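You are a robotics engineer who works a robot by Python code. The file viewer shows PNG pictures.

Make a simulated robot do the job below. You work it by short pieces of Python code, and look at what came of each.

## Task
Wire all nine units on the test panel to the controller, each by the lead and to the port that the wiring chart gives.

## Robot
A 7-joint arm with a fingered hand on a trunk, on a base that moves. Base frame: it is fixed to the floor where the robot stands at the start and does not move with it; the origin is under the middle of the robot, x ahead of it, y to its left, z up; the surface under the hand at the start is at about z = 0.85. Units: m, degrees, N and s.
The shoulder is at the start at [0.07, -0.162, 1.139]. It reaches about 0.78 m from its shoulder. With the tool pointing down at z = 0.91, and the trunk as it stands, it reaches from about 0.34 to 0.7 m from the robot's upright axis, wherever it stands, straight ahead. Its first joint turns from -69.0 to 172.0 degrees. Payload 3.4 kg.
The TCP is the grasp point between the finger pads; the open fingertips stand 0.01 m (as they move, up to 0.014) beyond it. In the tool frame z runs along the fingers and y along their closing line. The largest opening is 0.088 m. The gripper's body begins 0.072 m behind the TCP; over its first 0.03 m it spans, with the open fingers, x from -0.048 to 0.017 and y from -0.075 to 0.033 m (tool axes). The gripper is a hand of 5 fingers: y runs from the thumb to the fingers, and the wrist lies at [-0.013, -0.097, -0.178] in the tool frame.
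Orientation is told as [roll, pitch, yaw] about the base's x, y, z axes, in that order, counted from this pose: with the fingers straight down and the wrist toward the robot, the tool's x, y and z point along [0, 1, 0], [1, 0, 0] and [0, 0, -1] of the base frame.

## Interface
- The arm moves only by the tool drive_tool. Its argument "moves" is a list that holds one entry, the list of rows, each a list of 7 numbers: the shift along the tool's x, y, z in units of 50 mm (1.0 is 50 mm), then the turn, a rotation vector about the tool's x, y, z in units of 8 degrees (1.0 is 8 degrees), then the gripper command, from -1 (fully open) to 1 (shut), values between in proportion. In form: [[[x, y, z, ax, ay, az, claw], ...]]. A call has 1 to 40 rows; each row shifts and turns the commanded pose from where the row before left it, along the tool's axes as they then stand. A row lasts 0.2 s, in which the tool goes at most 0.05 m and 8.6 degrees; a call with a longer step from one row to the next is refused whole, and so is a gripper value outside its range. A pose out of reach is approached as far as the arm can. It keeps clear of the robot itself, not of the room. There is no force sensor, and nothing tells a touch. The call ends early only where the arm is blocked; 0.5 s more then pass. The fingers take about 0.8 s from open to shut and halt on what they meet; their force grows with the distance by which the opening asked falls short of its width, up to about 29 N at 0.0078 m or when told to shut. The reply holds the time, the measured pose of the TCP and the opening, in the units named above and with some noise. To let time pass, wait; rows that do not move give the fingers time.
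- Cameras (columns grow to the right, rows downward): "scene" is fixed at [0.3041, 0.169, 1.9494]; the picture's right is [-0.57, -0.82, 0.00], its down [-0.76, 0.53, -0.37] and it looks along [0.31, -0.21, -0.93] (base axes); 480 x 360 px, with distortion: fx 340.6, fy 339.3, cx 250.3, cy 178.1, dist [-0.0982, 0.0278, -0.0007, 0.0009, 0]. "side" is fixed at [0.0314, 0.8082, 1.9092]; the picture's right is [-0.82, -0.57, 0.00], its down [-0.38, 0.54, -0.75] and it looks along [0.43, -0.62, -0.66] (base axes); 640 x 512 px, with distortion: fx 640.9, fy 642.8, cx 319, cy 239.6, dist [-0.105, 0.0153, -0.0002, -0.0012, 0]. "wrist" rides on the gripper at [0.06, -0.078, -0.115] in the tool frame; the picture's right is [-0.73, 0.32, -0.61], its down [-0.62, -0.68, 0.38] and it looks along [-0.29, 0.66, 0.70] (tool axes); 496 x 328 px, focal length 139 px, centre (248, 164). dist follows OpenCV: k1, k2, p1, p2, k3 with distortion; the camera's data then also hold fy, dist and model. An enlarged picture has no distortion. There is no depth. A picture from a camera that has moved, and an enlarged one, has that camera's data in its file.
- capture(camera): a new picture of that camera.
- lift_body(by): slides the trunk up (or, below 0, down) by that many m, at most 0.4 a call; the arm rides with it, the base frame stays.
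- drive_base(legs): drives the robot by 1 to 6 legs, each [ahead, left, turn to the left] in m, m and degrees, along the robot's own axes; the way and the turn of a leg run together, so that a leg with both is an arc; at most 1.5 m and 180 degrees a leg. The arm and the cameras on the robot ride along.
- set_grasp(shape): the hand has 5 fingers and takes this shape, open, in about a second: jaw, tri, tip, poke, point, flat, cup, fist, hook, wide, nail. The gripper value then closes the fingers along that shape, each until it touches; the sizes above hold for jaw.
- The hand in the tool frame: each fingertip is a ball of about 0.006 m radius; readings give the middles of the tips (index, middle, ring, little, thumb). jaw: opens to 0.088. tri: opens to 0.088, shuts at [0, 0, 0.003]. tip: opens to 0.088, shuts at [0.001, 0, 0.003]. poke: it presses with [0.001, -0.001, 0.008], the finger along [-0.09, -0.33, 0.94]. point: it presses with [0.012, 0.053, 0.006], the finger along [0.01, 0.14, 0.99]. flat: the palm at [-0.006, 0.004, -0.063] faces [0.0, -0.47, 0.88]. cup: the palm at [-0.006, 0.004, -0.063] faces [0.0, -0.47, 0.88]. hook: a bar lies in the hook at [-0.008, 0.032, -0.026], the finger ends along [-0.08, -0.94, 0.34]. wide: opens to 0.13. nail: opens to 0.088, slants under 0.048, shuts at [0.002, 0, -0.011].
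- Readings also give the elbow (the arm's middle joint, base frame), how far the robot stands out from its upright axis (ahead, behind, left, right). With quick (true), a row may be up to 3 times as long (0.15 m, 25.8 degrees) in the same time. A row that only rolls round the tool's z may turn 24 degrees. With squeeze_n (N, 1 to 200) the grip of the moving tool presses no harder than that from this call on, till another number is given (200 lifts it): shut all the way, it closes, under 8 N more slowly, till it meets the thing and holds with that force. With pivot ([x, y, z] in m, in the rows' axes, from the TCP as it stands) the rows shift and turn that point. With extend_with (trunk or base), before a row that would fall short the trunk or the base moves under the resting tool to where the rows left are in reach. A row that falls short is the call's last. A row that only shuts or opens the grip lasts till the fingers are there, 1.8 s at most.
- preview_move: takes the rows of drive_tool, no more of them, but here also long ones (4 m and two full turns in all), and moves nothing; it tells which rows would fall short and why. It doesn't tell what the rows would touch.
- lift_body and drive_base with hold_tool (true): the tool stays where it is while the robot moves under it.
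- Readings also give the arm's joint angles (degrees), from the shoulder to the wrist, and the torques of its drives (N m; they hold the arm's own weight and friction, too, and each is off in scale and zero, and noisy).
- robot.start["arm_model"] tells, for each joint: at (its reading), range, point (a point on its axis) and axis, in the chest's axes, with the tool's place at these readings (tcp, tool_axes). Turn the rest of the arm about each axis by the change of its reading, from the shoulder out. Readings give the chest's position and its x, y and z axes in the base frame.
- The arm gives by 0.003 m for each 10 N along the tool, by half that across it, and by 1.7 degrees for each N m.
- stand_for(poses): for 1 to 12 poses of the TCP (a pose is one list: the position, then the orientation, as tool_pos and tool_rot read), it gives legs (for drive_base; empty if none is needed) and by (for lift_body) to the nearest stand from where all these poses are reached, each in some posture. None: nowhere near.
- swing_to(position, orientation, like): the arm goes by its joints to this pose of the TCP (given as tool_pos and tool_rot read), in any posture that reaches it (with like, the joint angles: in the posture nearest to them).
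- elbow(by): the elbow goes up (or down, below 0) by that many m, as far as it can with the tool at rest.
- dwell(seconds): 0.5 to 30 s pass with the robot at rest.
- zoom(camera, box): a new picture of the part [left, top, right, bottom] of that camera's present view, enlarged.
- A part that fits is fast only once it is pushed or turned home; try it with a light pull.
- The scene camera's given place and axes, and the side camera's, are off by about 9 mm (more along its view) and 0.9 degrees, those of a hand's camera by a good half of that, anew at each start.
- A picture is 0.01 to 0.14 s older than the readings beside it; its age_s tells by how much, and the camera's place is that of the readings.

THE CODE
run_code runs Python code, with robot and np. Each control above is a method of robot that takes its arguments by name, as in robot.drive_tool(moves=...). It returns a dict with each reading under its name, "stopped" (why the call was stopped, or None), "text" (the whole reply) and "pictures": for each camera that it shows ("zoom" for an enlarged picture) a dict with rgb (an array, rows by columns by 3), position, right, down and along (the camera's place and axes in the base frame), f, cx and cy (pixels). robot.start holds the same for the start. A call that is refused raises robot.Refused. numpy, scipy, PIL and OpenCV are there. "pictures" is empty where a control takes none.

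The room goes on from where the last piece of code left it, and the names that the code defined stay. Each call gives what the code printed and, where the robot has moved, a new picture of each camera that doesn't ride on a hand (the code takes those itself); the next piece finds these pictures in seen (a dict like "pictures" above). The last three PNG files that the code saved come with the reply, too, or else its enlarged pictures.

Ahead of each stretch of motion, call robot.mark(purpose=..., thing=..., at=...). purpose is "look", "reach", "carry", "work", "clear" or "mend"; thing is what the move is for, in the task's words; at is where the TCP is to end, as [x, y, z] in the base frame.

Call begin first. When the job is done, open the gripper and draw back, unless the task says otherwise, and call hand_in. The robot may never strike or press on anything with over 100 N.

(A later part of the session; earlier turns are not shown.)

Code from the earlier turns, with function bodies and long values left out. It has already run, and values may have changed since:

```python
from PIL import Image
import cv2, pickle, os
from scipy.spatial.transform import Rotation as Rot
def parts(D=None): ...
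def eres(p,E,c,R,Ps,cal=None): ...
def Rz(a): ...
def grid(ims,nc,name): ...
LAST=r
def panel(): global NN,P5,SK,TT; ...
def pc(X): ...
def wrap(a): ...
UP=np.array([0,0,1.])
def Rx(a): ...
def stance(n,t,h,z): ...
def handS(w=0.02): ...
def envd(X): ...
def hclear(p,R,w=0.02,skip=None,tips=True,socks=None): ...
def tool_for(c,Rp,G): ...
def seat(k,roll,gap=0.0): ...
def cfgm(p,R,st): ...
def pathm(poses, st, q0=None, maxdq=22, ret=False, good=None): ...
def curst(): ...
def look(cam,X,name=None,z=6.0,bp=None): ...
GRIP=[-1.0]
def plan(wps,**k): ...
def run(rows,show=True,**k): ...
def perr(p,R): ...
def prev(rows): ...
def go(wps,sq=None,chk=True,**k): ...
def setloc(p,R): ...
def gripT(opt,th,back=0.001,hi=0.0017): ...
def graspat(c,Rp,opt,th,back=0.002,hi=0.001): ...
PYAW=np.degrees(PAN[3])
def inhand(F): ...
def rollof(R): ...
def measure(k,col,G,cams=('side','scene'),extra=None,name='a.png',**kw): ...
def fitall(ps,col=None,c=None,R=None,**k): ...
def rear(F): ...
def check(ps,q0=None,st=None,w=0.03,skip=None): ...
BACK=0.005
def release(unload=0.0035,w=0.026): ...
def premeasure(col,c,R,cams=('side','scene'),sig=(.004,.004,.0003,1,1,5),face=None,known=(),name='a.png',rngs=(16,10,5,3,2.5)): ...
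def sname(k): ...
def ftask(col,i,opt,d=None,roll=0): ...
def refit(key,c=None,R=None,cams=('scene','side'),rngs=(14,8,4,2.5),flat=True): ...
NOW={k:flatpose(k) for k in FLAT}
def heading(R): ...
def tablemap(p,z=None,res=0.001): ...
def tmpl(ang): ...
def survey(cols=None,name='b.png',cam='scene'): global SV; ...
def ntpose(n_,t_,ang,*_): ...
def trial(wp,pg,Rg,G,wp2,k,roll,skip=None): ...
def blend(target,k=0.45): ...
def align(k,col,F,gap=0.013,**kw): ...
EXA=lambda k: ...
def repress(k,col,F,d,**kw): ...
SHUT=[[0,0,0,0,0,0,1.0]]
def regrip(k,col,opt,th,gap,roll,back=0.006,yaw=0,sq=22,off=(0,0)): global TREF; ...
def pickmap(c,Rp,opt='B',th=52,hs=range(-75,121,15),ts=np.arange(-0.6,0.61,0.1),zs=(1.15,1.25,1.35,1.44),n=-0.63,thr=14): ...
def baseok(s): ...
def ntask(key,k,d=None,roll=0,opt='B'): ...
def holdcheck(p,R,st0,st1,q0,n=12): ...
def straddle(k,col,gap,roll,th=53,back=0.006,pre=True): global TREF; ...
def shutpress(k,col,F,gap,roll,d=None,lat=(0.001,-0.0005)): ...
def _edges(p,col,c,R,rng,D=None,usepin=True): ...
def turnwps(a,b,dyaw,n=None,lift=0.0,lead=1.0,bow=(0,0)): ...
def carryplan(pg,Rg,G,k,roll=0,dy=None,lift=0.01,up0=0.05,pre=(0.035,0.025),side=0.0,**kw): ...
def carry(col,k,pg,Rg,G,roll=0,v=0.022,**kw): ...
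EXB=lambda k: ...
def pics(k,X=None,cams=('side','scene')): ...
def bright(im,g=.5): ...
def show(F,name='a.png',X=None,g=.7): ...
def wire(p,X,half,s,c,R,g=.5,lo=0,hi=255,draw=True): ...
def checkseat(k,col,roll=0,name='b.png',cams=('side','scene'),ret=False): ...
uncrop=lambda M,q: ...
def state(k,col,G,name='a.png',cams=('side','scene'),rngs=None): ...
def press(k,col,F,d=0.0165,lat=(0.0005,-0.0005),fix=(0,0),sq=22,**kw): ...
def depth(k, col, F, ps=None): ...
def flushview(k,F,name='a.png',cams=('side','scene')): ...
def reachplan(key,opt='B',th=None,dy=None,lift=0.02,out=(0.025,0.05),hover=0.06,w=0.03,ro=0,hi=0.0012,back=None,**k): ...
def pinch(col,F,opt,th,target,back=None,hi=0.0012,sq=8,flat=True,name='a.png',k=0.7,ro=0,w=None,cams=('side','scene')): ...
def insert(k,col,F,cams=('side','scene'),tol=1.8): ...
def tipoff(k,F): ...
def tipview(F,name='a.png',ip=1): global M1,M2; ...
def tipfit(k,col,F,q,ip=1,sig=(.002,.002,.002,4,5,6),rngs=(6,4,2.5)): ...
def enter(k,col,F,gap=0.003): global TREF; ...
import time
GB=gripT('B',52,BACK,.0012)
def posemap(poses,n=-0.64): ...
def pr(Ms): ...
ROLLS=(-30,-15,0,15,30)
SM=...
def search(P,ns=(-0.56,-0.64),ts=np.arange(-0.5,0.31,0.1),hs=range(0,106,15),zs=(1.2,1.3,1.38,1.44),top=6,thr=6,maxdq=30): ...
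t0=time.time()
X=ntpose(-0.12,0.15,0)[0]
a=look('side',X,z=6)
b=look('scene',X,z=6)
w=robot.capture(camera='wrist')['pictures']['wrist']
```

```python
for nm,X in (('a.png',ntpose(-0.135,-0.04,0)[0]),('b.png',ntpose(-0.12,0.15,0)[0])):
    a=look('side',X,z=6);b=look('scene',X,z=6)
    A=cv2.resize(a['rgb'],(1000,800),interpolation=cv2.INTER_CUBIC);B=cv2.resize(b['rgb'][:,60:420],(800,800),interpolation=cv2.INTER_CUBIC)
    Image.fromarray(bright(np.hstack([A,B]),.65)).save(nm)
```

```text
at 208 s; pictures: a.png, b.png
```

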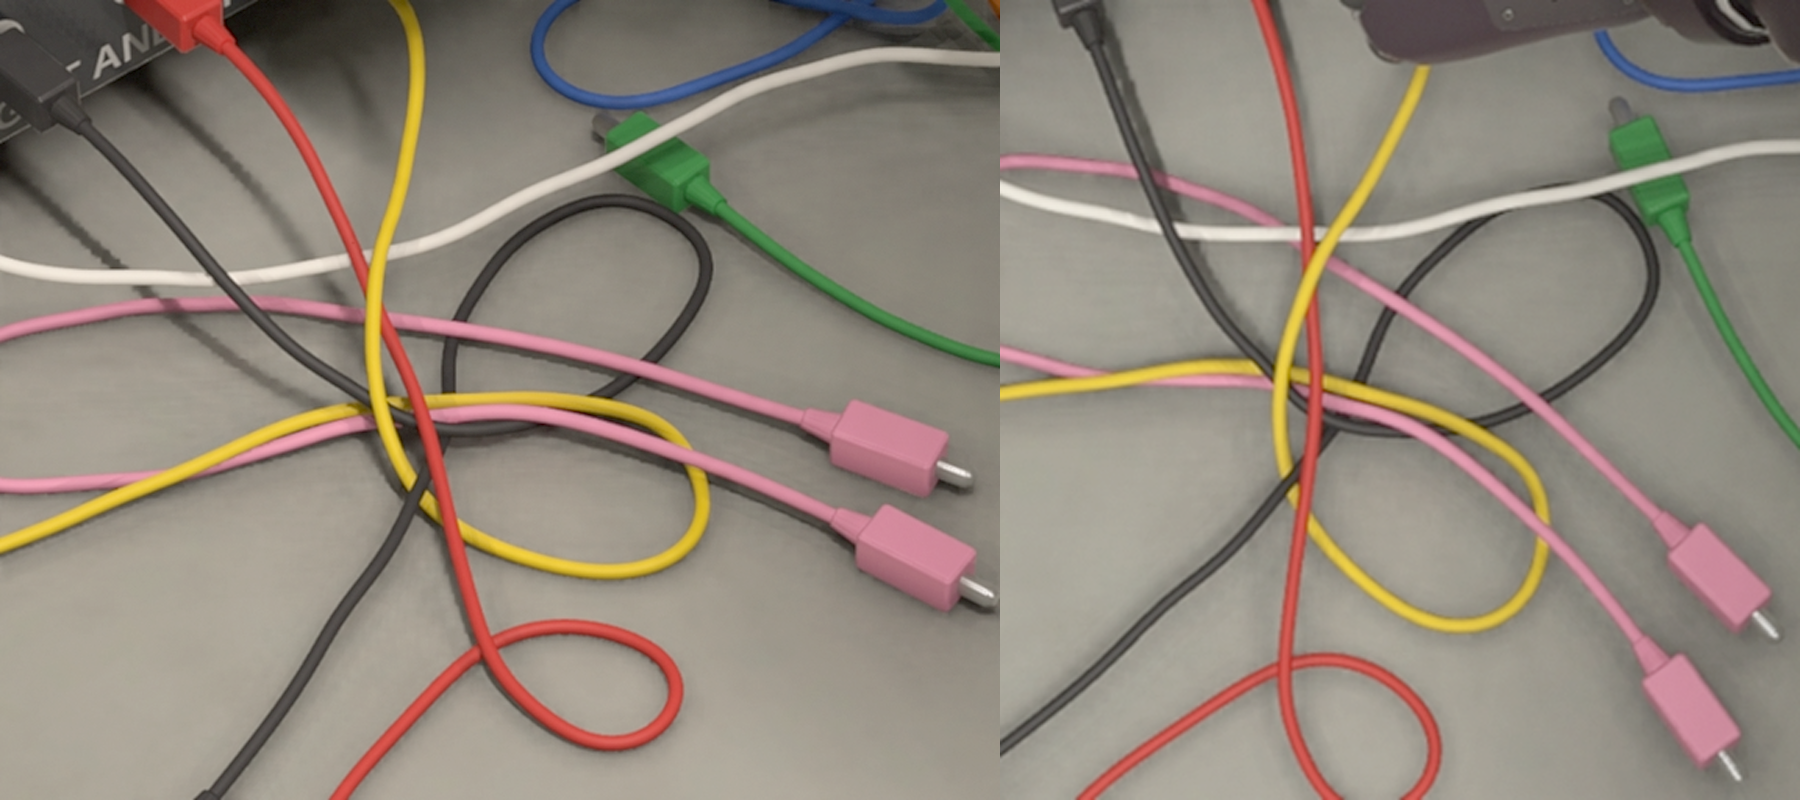

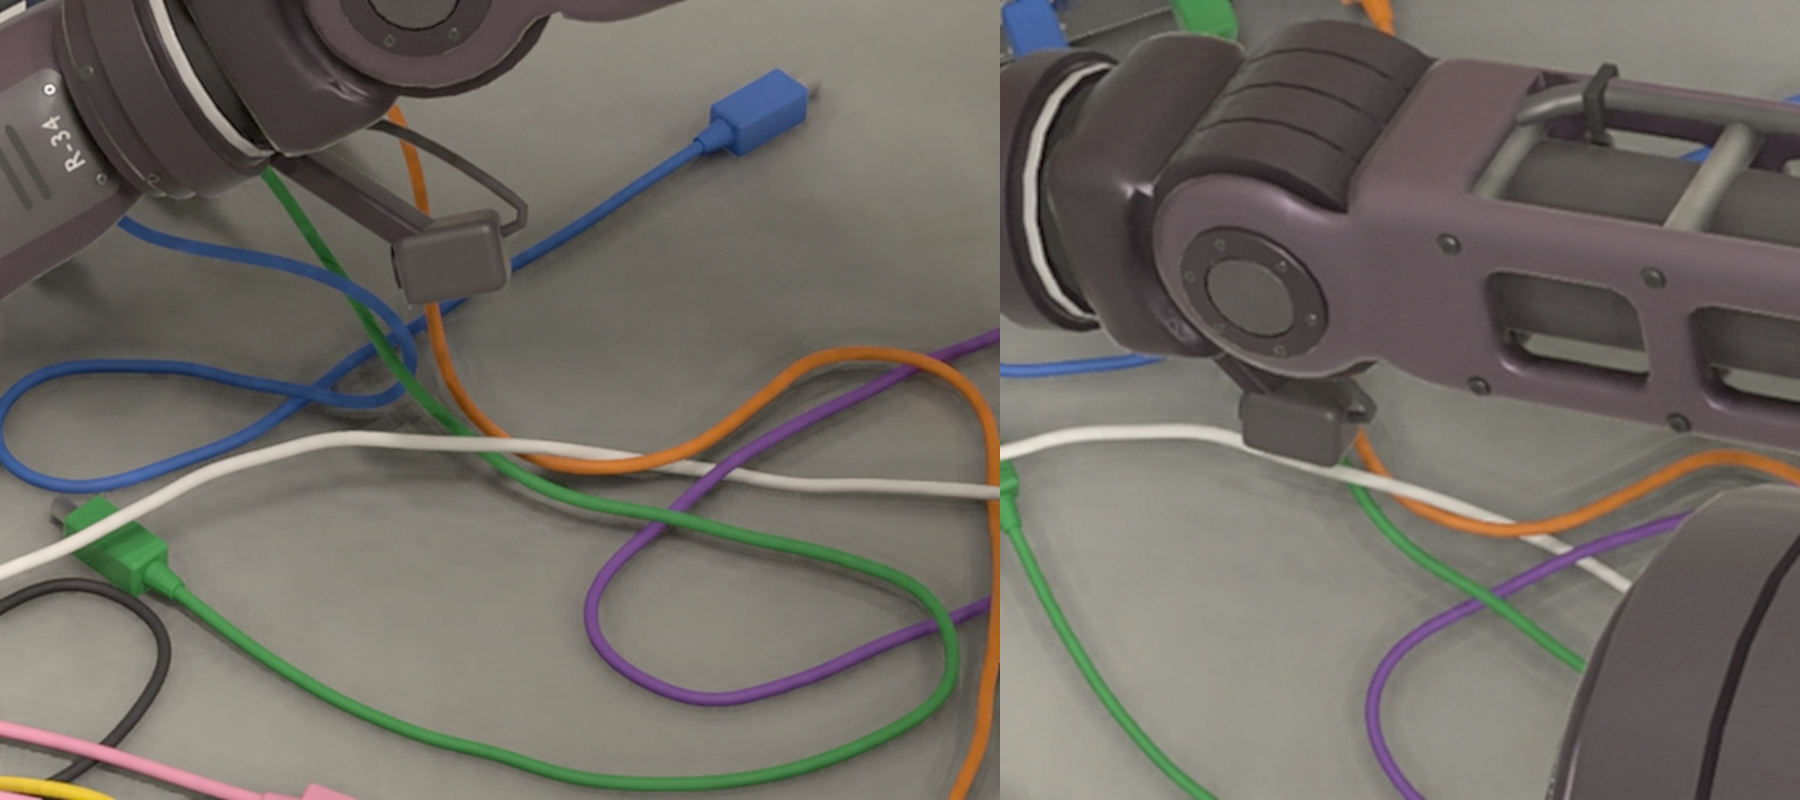

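```python
c,R=NOW[('yellow',0)]
for dyaw in (-16,-22,-27,-32):
  for th,ro in ((46,-4),(50,-3),(52,0)):
    Rp=Rz(dyaw)@R;c2=c-R[:,0]*.012+Rp[:,0]*.012
    p_,R_,G_=graspat(c2,Rp@Rx(ro),'B',th,BACK,.002);H=handS(.036);X=p_+H[:,:3]@R_.T;d=envd(X)-H[:,3];Q,m=cfgm(p_,R_,curst())
    print(dyaw,th,ro,'cam',pc(X[22]).round(3),'wrist',pc(X[21]).round(3),round(d[21],4),np.round(hclear(p_,R_,.036,tips=False),4),'margin',round(m.max()))
def EXB(k):
    if k[0]=='P':return [SK[k]-TT*0.1,SK[k]+TT*0.03-UP*.01] if k not in('P1','P2') else [SK[k]-TT*0.04+UP*.02,SK[k]+TT*0.03-UP*.01]
    t=pc(SK[k])[1];L=[SK[k]+TT*.075+UP*.018] if k!='U9' else []
    L.append(P5+TT*np.clip(t+.02,-.15,.15)+UP*.01)
    if k!='U1':L.append(SK[k]-TT*.07+UP*.01)
    return L
for ro in (0,10,20,30):print('U2',ro,round(cfgm(*tool_for(*seat('U2',ro),GB),curst())[1].max()))
```

```text
-16 46 -4 cam [-0.064 -0.067  0.915] wrist [-0.054 -0.08   1.003] -0.0014 [-0.0014 21.    ] margin 41
-16 50 -3 cam [-0.064 -0.064  0.904] wrist [-0.055 -0.071  0.992] -0.0003 [-0.0003 21.    ] margin 39
-16 52 0 cam [-0.062 -0.062  0.894] wrist [-0.05  -0.064  0.983] -0.0047 [-0.0047 21.    ] margin 34
-22 46 -4 cam [-0.08  -0.066  0.915] wrist [-0.068 -0.078  1.003] 0.0132 [0.0075 1.    ] margin 47
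-22 50 -3 cam [-0.08  -0.063  0.904] wrist [-0.07  -0.069  0.992] 0.0154 [0.0072 1.    ] margin 45
-22 52 0 cam [-0.079 -0.06   0.894] wrist [-0.067 -0.061  0.983] 0.0118 [0.0081 1.    ] margin 41
-27 46 -4 cam [-0.093 -0.066  0.915] wrist [-0.081 -0.077  1.003] 0.0256 [0.0075 1.    ] margin 50
-27 50 -3 cam [-0.094 -0.063  0.904] wrist [-0.084 -0.068  0.992] 0.0286 [0.0072 1.    ] margin 49
-27 52 0 cam [-0.093 -0.061  0.894] wrist [-0.081 -0.06   0.983] 0.0256 [0.0081 1.    ] margin 45
-32 46 -4 cam [-0.107 -0.068  0.915] wrist [-0.093 -0.077  1.003] 0.038 [0.0075 1.    ] margin 54
-32 50 -3 cam [-0.107 -0.064  0.904] wrist [-0.097 -0.069  0.992] 0.0418 [0.0072 1.    ] margin 52
-32 52 0 cam [-0.107 -0.062  0.894] wrist [-0.094 -0.061  0.983] 0.0395 [0.0081 1.    ] margin 49
U2 0 39
U2 10 48
U2 20 54
U2 30 55
at 208 s; pictures: none, as the robot has not moved
```

```python
def virt(c,R,dyaw,piv=.012):
    R=Rz(np.degrees(np.arctan2(R[1,0],R[0,0])));Rp=Rz(dyaw)@R;return c-R[:,0]*piv+Rp[:,0]*piv,Rp
key=('yellow',0);NOW[('yellow','v')]=virt(*NOW[key],-22)
kw=dict(th=48,ro=-3,hi=.002,lift=.015,bow=(-.03,0),w=.032,out=(0.03,0.05),hover=.05)
wp,pg,Rg,G=reachplan(('yellow','v'),**kw);wp2=carryplan(pg,Rg,G,'U2',20,up0=.05,lift=.0,bow=(-.02,0),pre=(.035,.0))
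if trial(wp,pg,Rg,G,wp2,'U2',20,skip='P5'):
    release(0.001,0.024)
    wp,pg,Rg,G=reachplan(('yellow','v'),**kw)
    robot.mark(purpose='reach',thing='free plug of the yellow lead',at=[float(a) for a in pg])
    if go(wp):
        F=premeasure('yellow',*NOW[key]);perr(*wp[-1][:2])
```

```text
rows 13 clear 0.0133 sphere 21 row 11 margin 21 [   9.   21.   -1.   64.   81.  -57. -151.]
every row is in reach
rows 15 clear 0.0108 sphere 5 row 14 margin 20 [  17.   43.  -46.   91.  142.   32. -137.]
16 every row is in reach
t 213.0 stop None pos [0.7291, 0.1807, 0.8793] rot [-48.0, 3.1, 133.9] w 0.0284 q [11.3, 32.4, -22.0, 64.0, 99.9, -44.1, -151.1] base [0.203, 0.0658, 36.0] chest z 1.3905
err n,t,z mm [-0.93 -1.26 -3.69] rot [-0.12  0.01 -0.02]
cam shift [ 1.2  -0.63  1.17] sd [0.41 0.31 0.9 ] face [(0, None)]
plug [('wrist', 74, 0.18), ('side', 71, 0.21), ('scene', 8, 0.13)] sd [0.2  0.19 0.27 0.7  0.4  0.3 ]
plug moved mm [-0.1 -0.   0.1] turned [ 0.4 -0.3  0.2]
err n,t,z mm [-0.32 -0.51 -2.31] rot [-0.16  0.07 -0.06]
at 213 s; pictures: scene, side, a.png
```

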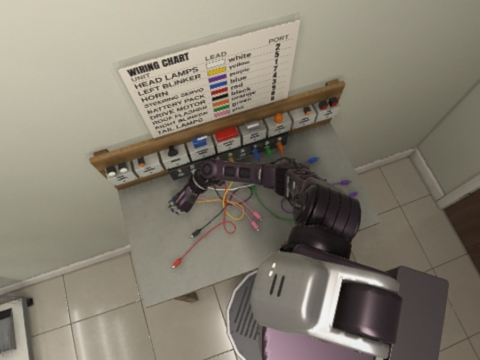

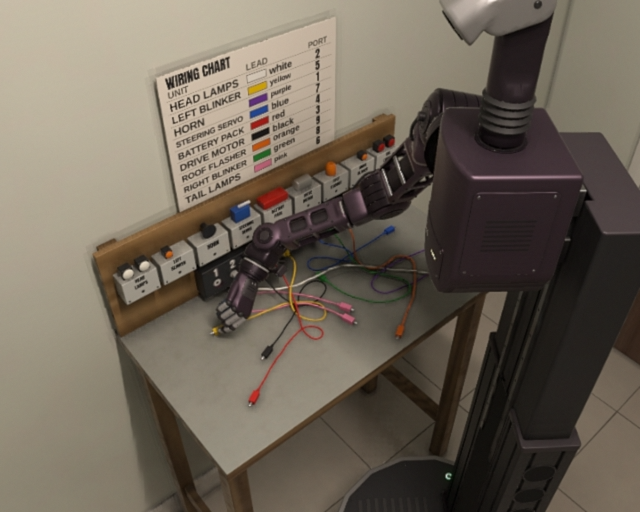

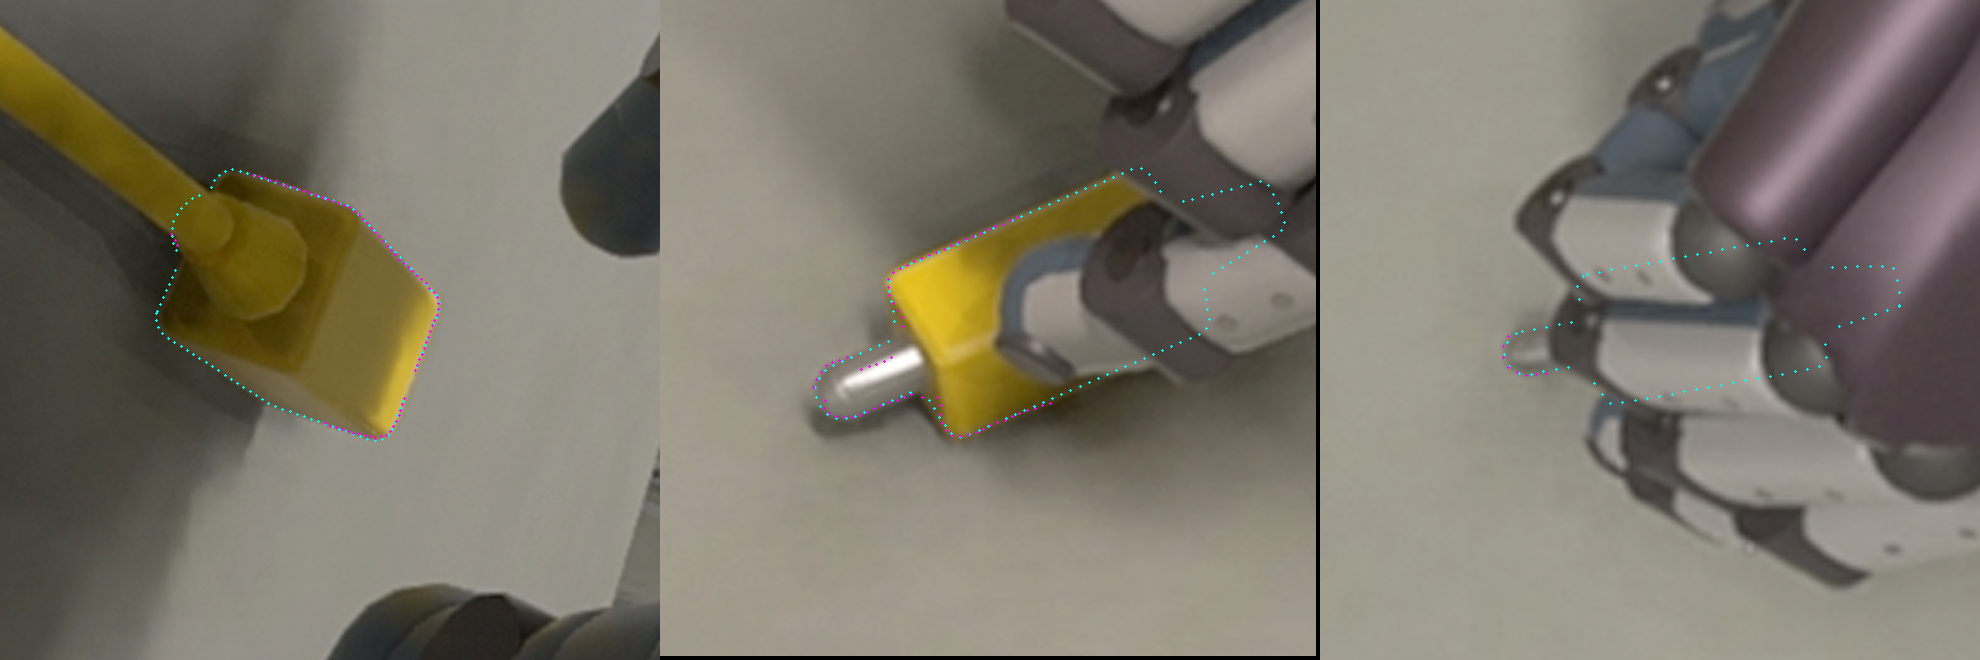

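```python
def multifit(ps,col,guesses,sig=(.002,.002,.0004,5,2,6),front=0.004):
    best=None
    for c,R in guesses:
        F2=fitall(ps,col,c,R,sig=sig,rngs=(14,10,6,4,2.5),quiet=True,front=front);Ps=parts()
        sc=sum((np.abs(eres(p,E,F2['c'],F2['R'],Ps))<.7).sum() for p,E in F2['Es'] if len(E))
        print('  guess score',sc,'yaw %.1f'%wrap(np.degrees(np.arctan2(F2['R'][1,0],F2['R'][0,0]))-PYAW),pc(F2['c']).round(4))
        if best is None or sc>best[0]:best=(sc,F2,[p['extra'].copy() for p in ps if p['cam']=='wrist'])
    for p,e in zip([p for p in ps if p['cam']=='wrist'],best[2]):p['extra']=e
    best[1]['ps']=ps;return best[1]
def pinchv(col,F,dyaw,th,target,back=.003,hi=.002,ro=0,sq=8,k=.7,name='a.png',cams=('side','scene'),piv=.012):
    c,R=virt(F['c'],F['R'],dyaw,piv);pg,Rg,G=graspat(c,R@Rx(ro),'B',th,back,hi);blend(target,k)
    ps,rows=plan([(pg,Rg)],v=0.008);run(rows+[[0,0,0,0,0,0,GRIP[0]]]+SHUT*4,squeeze_n=sq)
    print('tips',LAST['fingertips'][0],LAST['fingertips'][4]);ps=[look('wrist',c,z=5)]+[look(cm,c) for cm in cams]
    F2=multifit(ps,col,[(c,Rz(a)@R) for a in (0,-dyaw/2,-dyaw)]);G2=inhand(F2);G0=gripT('B',th,BACK,.0012)
    print('in hand vs usual mm',((G2[0]-G0[0])@G0[1]*1e3).round(1),'turned',Rot.from_matrix(G0[1].T@G2[1]).as_euler('xyz',degrees=True).round(1));show(F2,name,g=.6);setloc(*F2['tool']);return (*F2['tool'],G2,F2)
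pg,Rg,G,F2=pinchv('yellow',F,-22,48,wp[-1],ro=-3)
```

```text
t 216.1 stop None pos [0.73, 0.1807, 0.862] rot [-48.0, 3.1, 133.9] w 0.0081 q [12.9, 29.6, -21.0, 57.5, 101.2, -45.4, -156.8] base [0.203, 0.0658, 36.0] chest z 1.3905
tips [0.0012, 0.0082, 0.0037] [0.0002, -0.0127, 0.0022]
  guess score 124 yaw 67.3 [-0.0775 -0.2271  0.859 ]
  guess score 124 yaw 67.4 [-0.0775 -0.2271  0.859 ]
  guess score 123 yaw 67.5 [-0.0775 -0.2271  0.859 ]
in hand vs usual mm [-3.3 -1.5 -1. ] turned [ 0.3 -0.4  8.4]
at 216 s; pictures: scene, side, a.png
```

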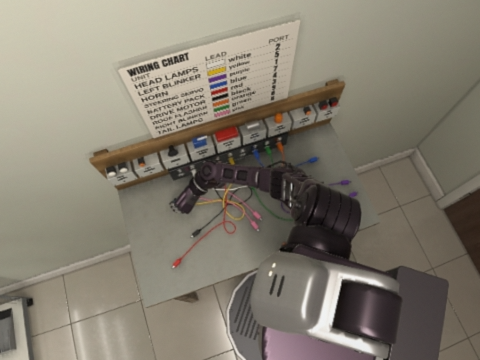

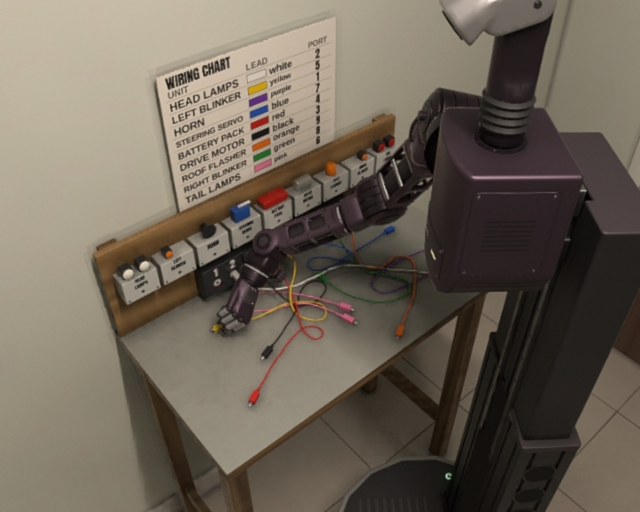

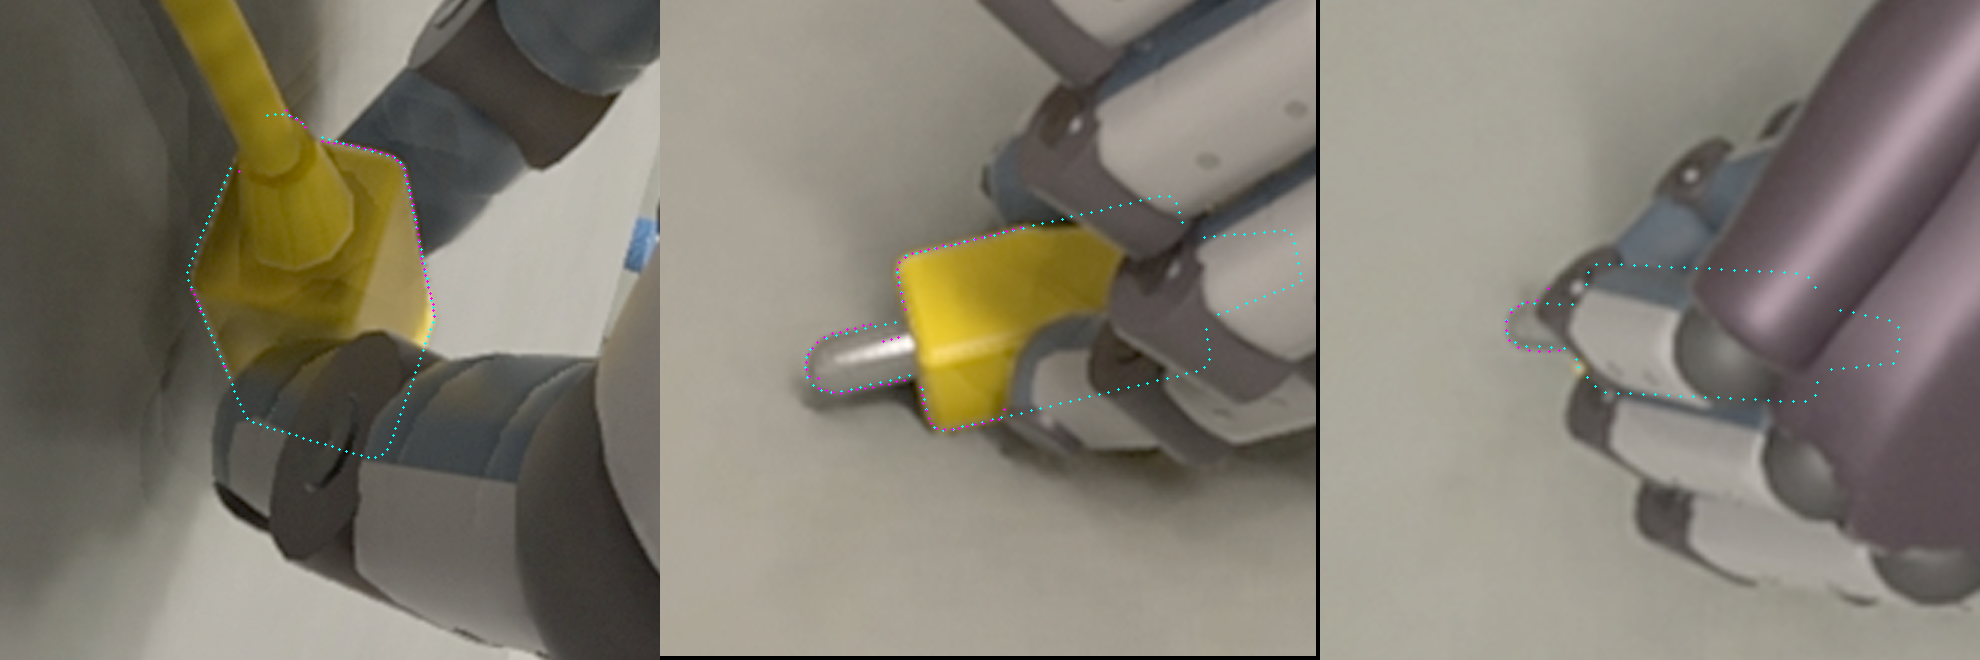

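```python
p_,R_=tool_for(*seat('U2',20),G);H=handS(.012);X=p_+H[:,:3]@R_.T;print(((envd(X)-H[:,3])*1e3).round(0))
def carry(col,k,pg,Rg,G,roll=0,v=0.022,cams=('side','scene'),**kw):
    robot.mark(purpose='carry',thing='plug of the %s lead to %s'%(col,sname(k)),at=[float(a) for a in tool_for(*seat(k,roll),G)[0]])
    wp=carryplan(pg,Rg,G,k,roll,**kw);check(plan(wp,v=v)[0],w=.012)
    if go(wp,v=v):return measure(k,col,G,cams=cams,extra=EXB(k))
print(sname('U2'))
wp2=carryplan(pg,Rg,G,'U2',20,up0=.04,lift=.0,bow=(-.03,0),pre=(.035,-.005));ps_,rows=plan(wp2,v=.022);check(ps_,w=.012);print(prev(rows))
```

```text
[  6.  15.  27.  41.  53.   9.  19.  41.  49.  16.  13.  12.  10.  11.   8.  19.  31.  37.  54.  69.  89. 100. 136. 136.]
the left blinker
rows 15 clear 0.0134 sphere 0 row 0 margin 20 [  3.  17. -10.  95. -19. -30.  -7.]
every row is in reach
at 216 s; pictures: scene, side
```

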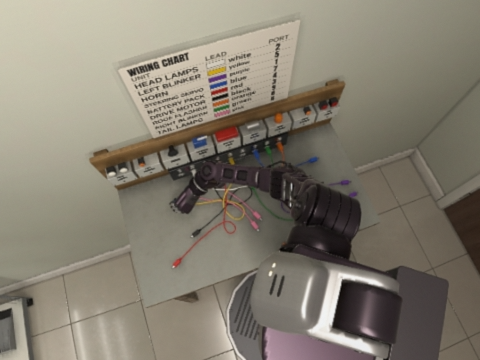

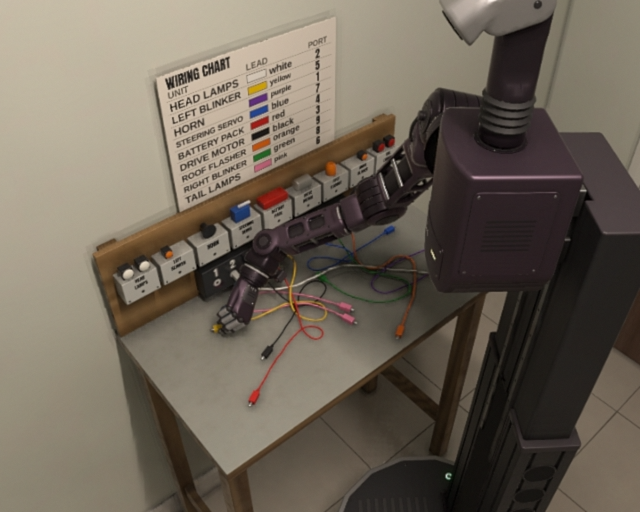

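```python
F=carry('yellow','U2',pg,Rg,G,roll=20,up0=.04,lift=.0,bow=(-.03,0),pre=(.035,-.005))
Image.fromarray(bright(np.hstack([p['rgb'] for p in F['ps'][3:]]),.7)).save('b.png')
```

```text
rows 15 clear 0.0134 sphere 0 row 0 margin 20 [  3.  17. -10.  95. -19. -30.  -7.]
t 219.5 stop None pos [0.7829, 0.202, 0.9918] rot [-44.6, -19.6, 66.0] w 0.0082 q [2.6, -1.0, 8.5, 95.0, 2.9, -26.8, -49.1] base [0.203, 0.0658, 36.0] chest z 1.3902
err n,t,z mm [-2.02 -1.58 -0.4 ] rot [ 0.13 -0.03  0.08]
cam shift [ 0.63 -0.39  0.65] sd [0.18 0.17 0.06] face [(0, None), (366, 0.23), (238, 0.26), (492, 0.33)]
plug [('wrist', 83, 0.31), ('side', 30, 0.31), ('scene', 6, 0.22), ('wrist', 0, None), ('wrist', 0, None), ('wrist', 64, 0.29)] sd [0.14 0.1  0.07 0.95 0.33 0.34]
tip rel. socket n,t,z mm [-10.17  -0.35   3.05] roll,pitch,yaw [16.2 -4.9 -2.6]
in hand moved mm [ 1.15  0.61 -0.32] turned [-4.  -5.4 -0.8] tips [0.0012, 0.0082, 0.0037] [0.0009, -0.0124, 0.0027]
at 220 s; pictures: scene, side, a.png, b.png
```

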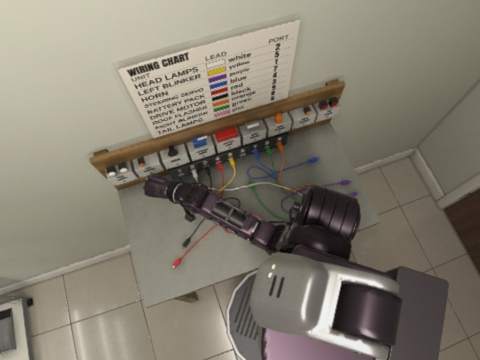

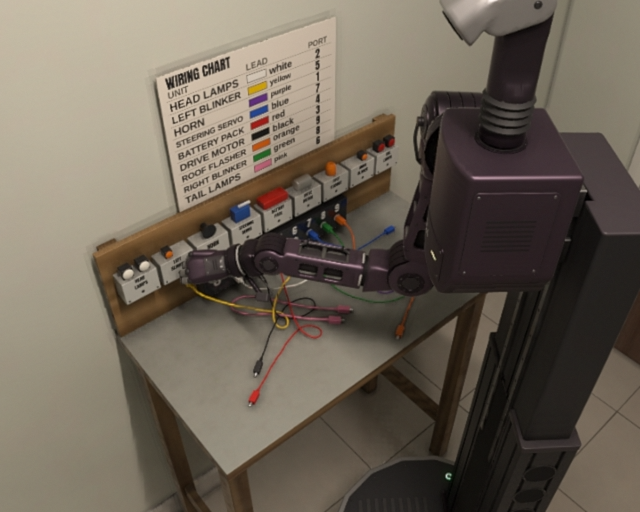

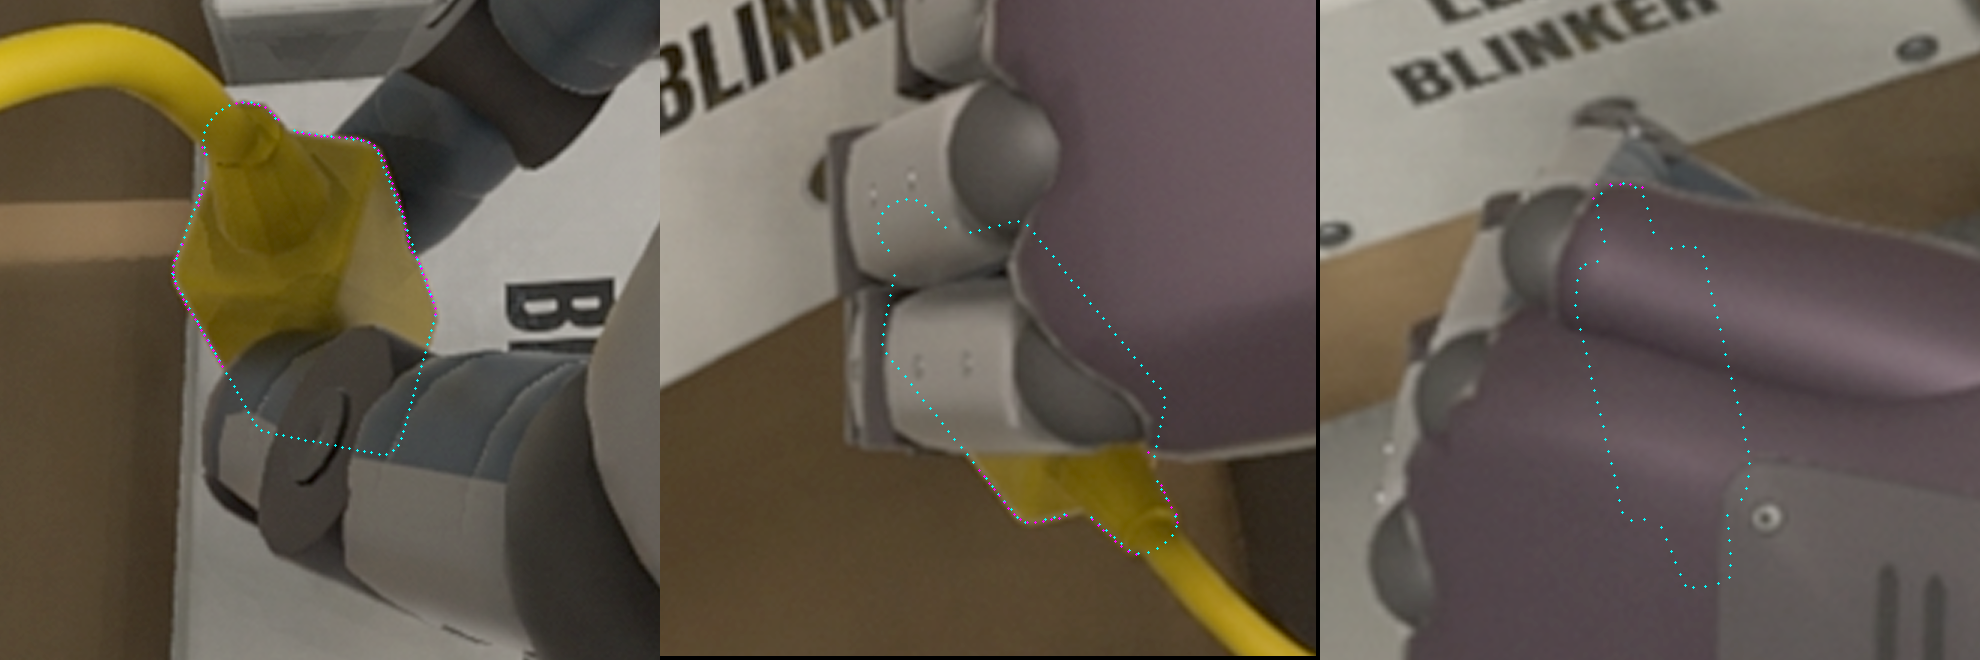

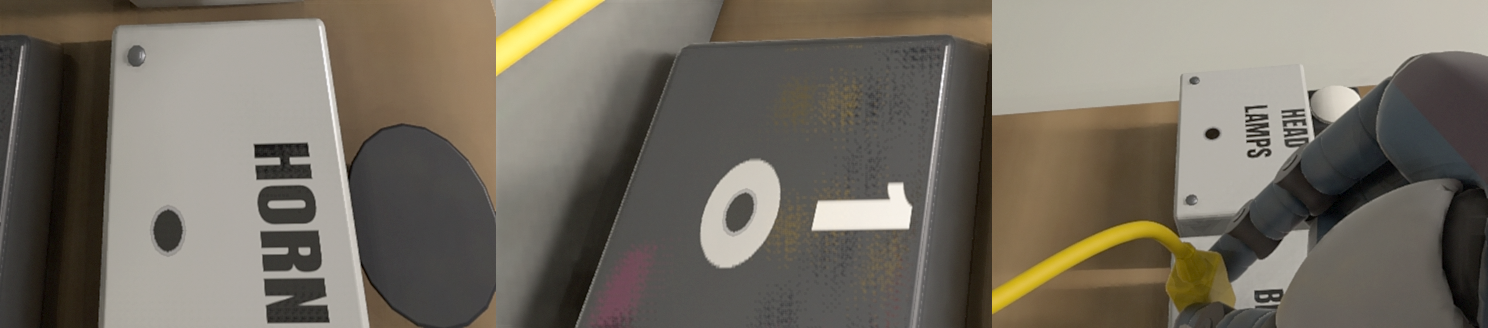

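```python
F=align('U2','yellow',F,gap=0.0135,cams=('side',),extra=EXB('U2'),name='a.png')
```

```text
t 220.8 stop None pos [0.7899, 0.1982, 0.9913] rot [-39.5, -19.0, 67.1] w 0.0082 q [3.5, 7.7, 3.6, 94.7, 8.5, -31.3, -41.8] base [0.203, 0.0658, 36.0] chest z 1.3904
cam shift [-0.04 -0.52  0.06] sd [0.17 0.16 0.07] face [(5, 0.29), (357, 0.3), (238, 0.24), (262, 0.34)]
plug [('wrist', 81, 0.47), ('side', 47, 0.19), ('wrist', 0, None), ('wrist', 0, None), ('wrist', 64, 0.41)] sd [0.1  0.09 0.07 0.98 0.31 0.32]
tip rel. socket n,t,z mm [-2.52  1.23  0.22] roll,pitch,yaw [16.6 -0.6 -0.4]
in hand moved mm [-0.12 -0.13  0.09] turned [ 0.4 -0.8 -0.4] tips [0.0012, 0.0082, 0.0037] [0.0009, -0.0124, 0.0027]
at 221 s; pictures: scene, side, a.png
```

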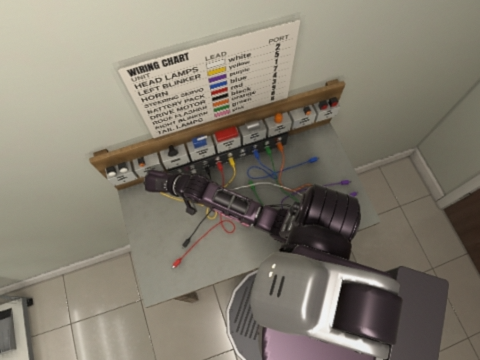

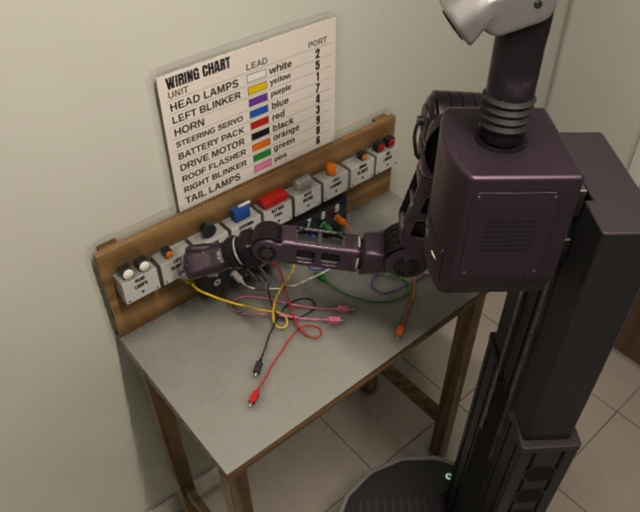

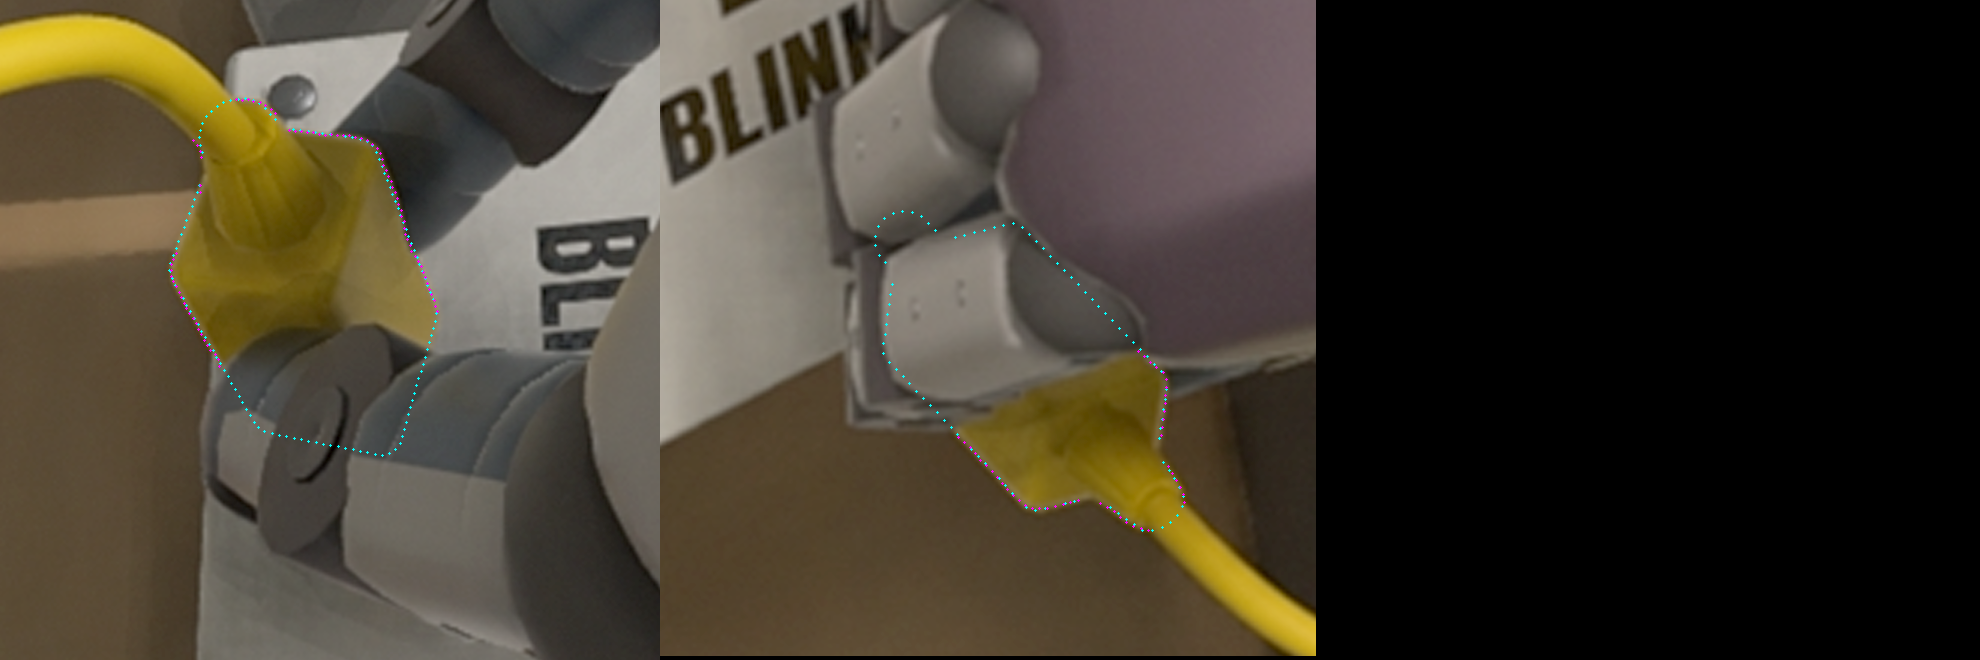

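```python
G=inhand(F);p_,R_=tool_for(*seat('U2',rollof(F['R'])),G);H=handS(.012);X=p_+H[:,:3]@R_.T;cl=((envd(X)-H[:,3])*1e3).round(1);print(cl)
if cl.min()>3:
    F,ok=insert('U2','yellow',F,cams=('side',));print(ok)
```

```text
[  7.3  15.4  25.9  38.9  50.6   9.4  17.7  37.9  43.7  14.3  11.8   8.1   7.    7.    3.5  12.6  24.6  30.8  45.3  58.9  76.8  87.3 135.9 128.8]
t 222.3 stop None pos [0.7972, 0.1975, 0.9911] rot [-39.0, -19.2, 67.5] w 0.0083 q [4.6, 13.5, -1.4, 93.1, 7.1, -30.4, -33.0] base [0.2029, 0.0659, 36.0] chest z 1.3892
force [3.8 2.5 0.7] tips [0.0012, 0.0082, 0.0037] [0.0009, -0.0124, 0.0027]
front by hand n,t,z [-5.69 -0.27 -0.2 ]
front by sight [-6.83 -0.22  0.01] rpy [17.6 -0.9  0. ] [85, 51, 0, 0, 65]
fix [-0.0102  0.3452]
t 223.9 stop None pos [0.8029, 0.1966, 0.9935] rot [-38.7, -19.2, 67.8] w 0.0062 q [6.1, 15.3, -2.1, 90.9, 9.3, -29.6, -33.0] base [0.2028, 0.0659, 36.0] chest z 1.3892
force [20.9  1.7 -3.3] tips [0.0004, 0.007, 0.0037] [0.0038, -0.011, 0.002]
front by hand n,t,z [ 0.01 -1.4   1.8 ]
front by sight [-4.42 -1.17  0.42] rpy [23.2  3.3 -7.7] [98, 58, 0, 0, 80]
pinch in plug frame [3.1 0.5 3.6]
on-axis fit: front [-0.61 -1.12  0.46] rpy [24.7  0.1  0.4]
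t 225.7 stop None pos [0.8006, 0.1957, 0.9911] rot [-39.0, -19.3, 67.7] w 0.0054 q [4.8, 14.0, -1.6, 92.7, 7.4, -29.9, -32.9] base [0.2032, 0.0658, 35.9] chest z 1.3896
pull force [ 2.5  2.9 -2.1]
front by hand n,t,z [-7.55 -0.25 -1.53]
front by sight [-4.81 -0.64 -0.03] rpy [21.7 -0.6 -3.3] [94, 55, 0, 0, 71]
on-axis fit: front [-6.4   0.39  0.4 ] rpy [18.2 -0.3 -2.5]
False
at 226 s; pictures: scene, side, b.png, a.png, c.png
```

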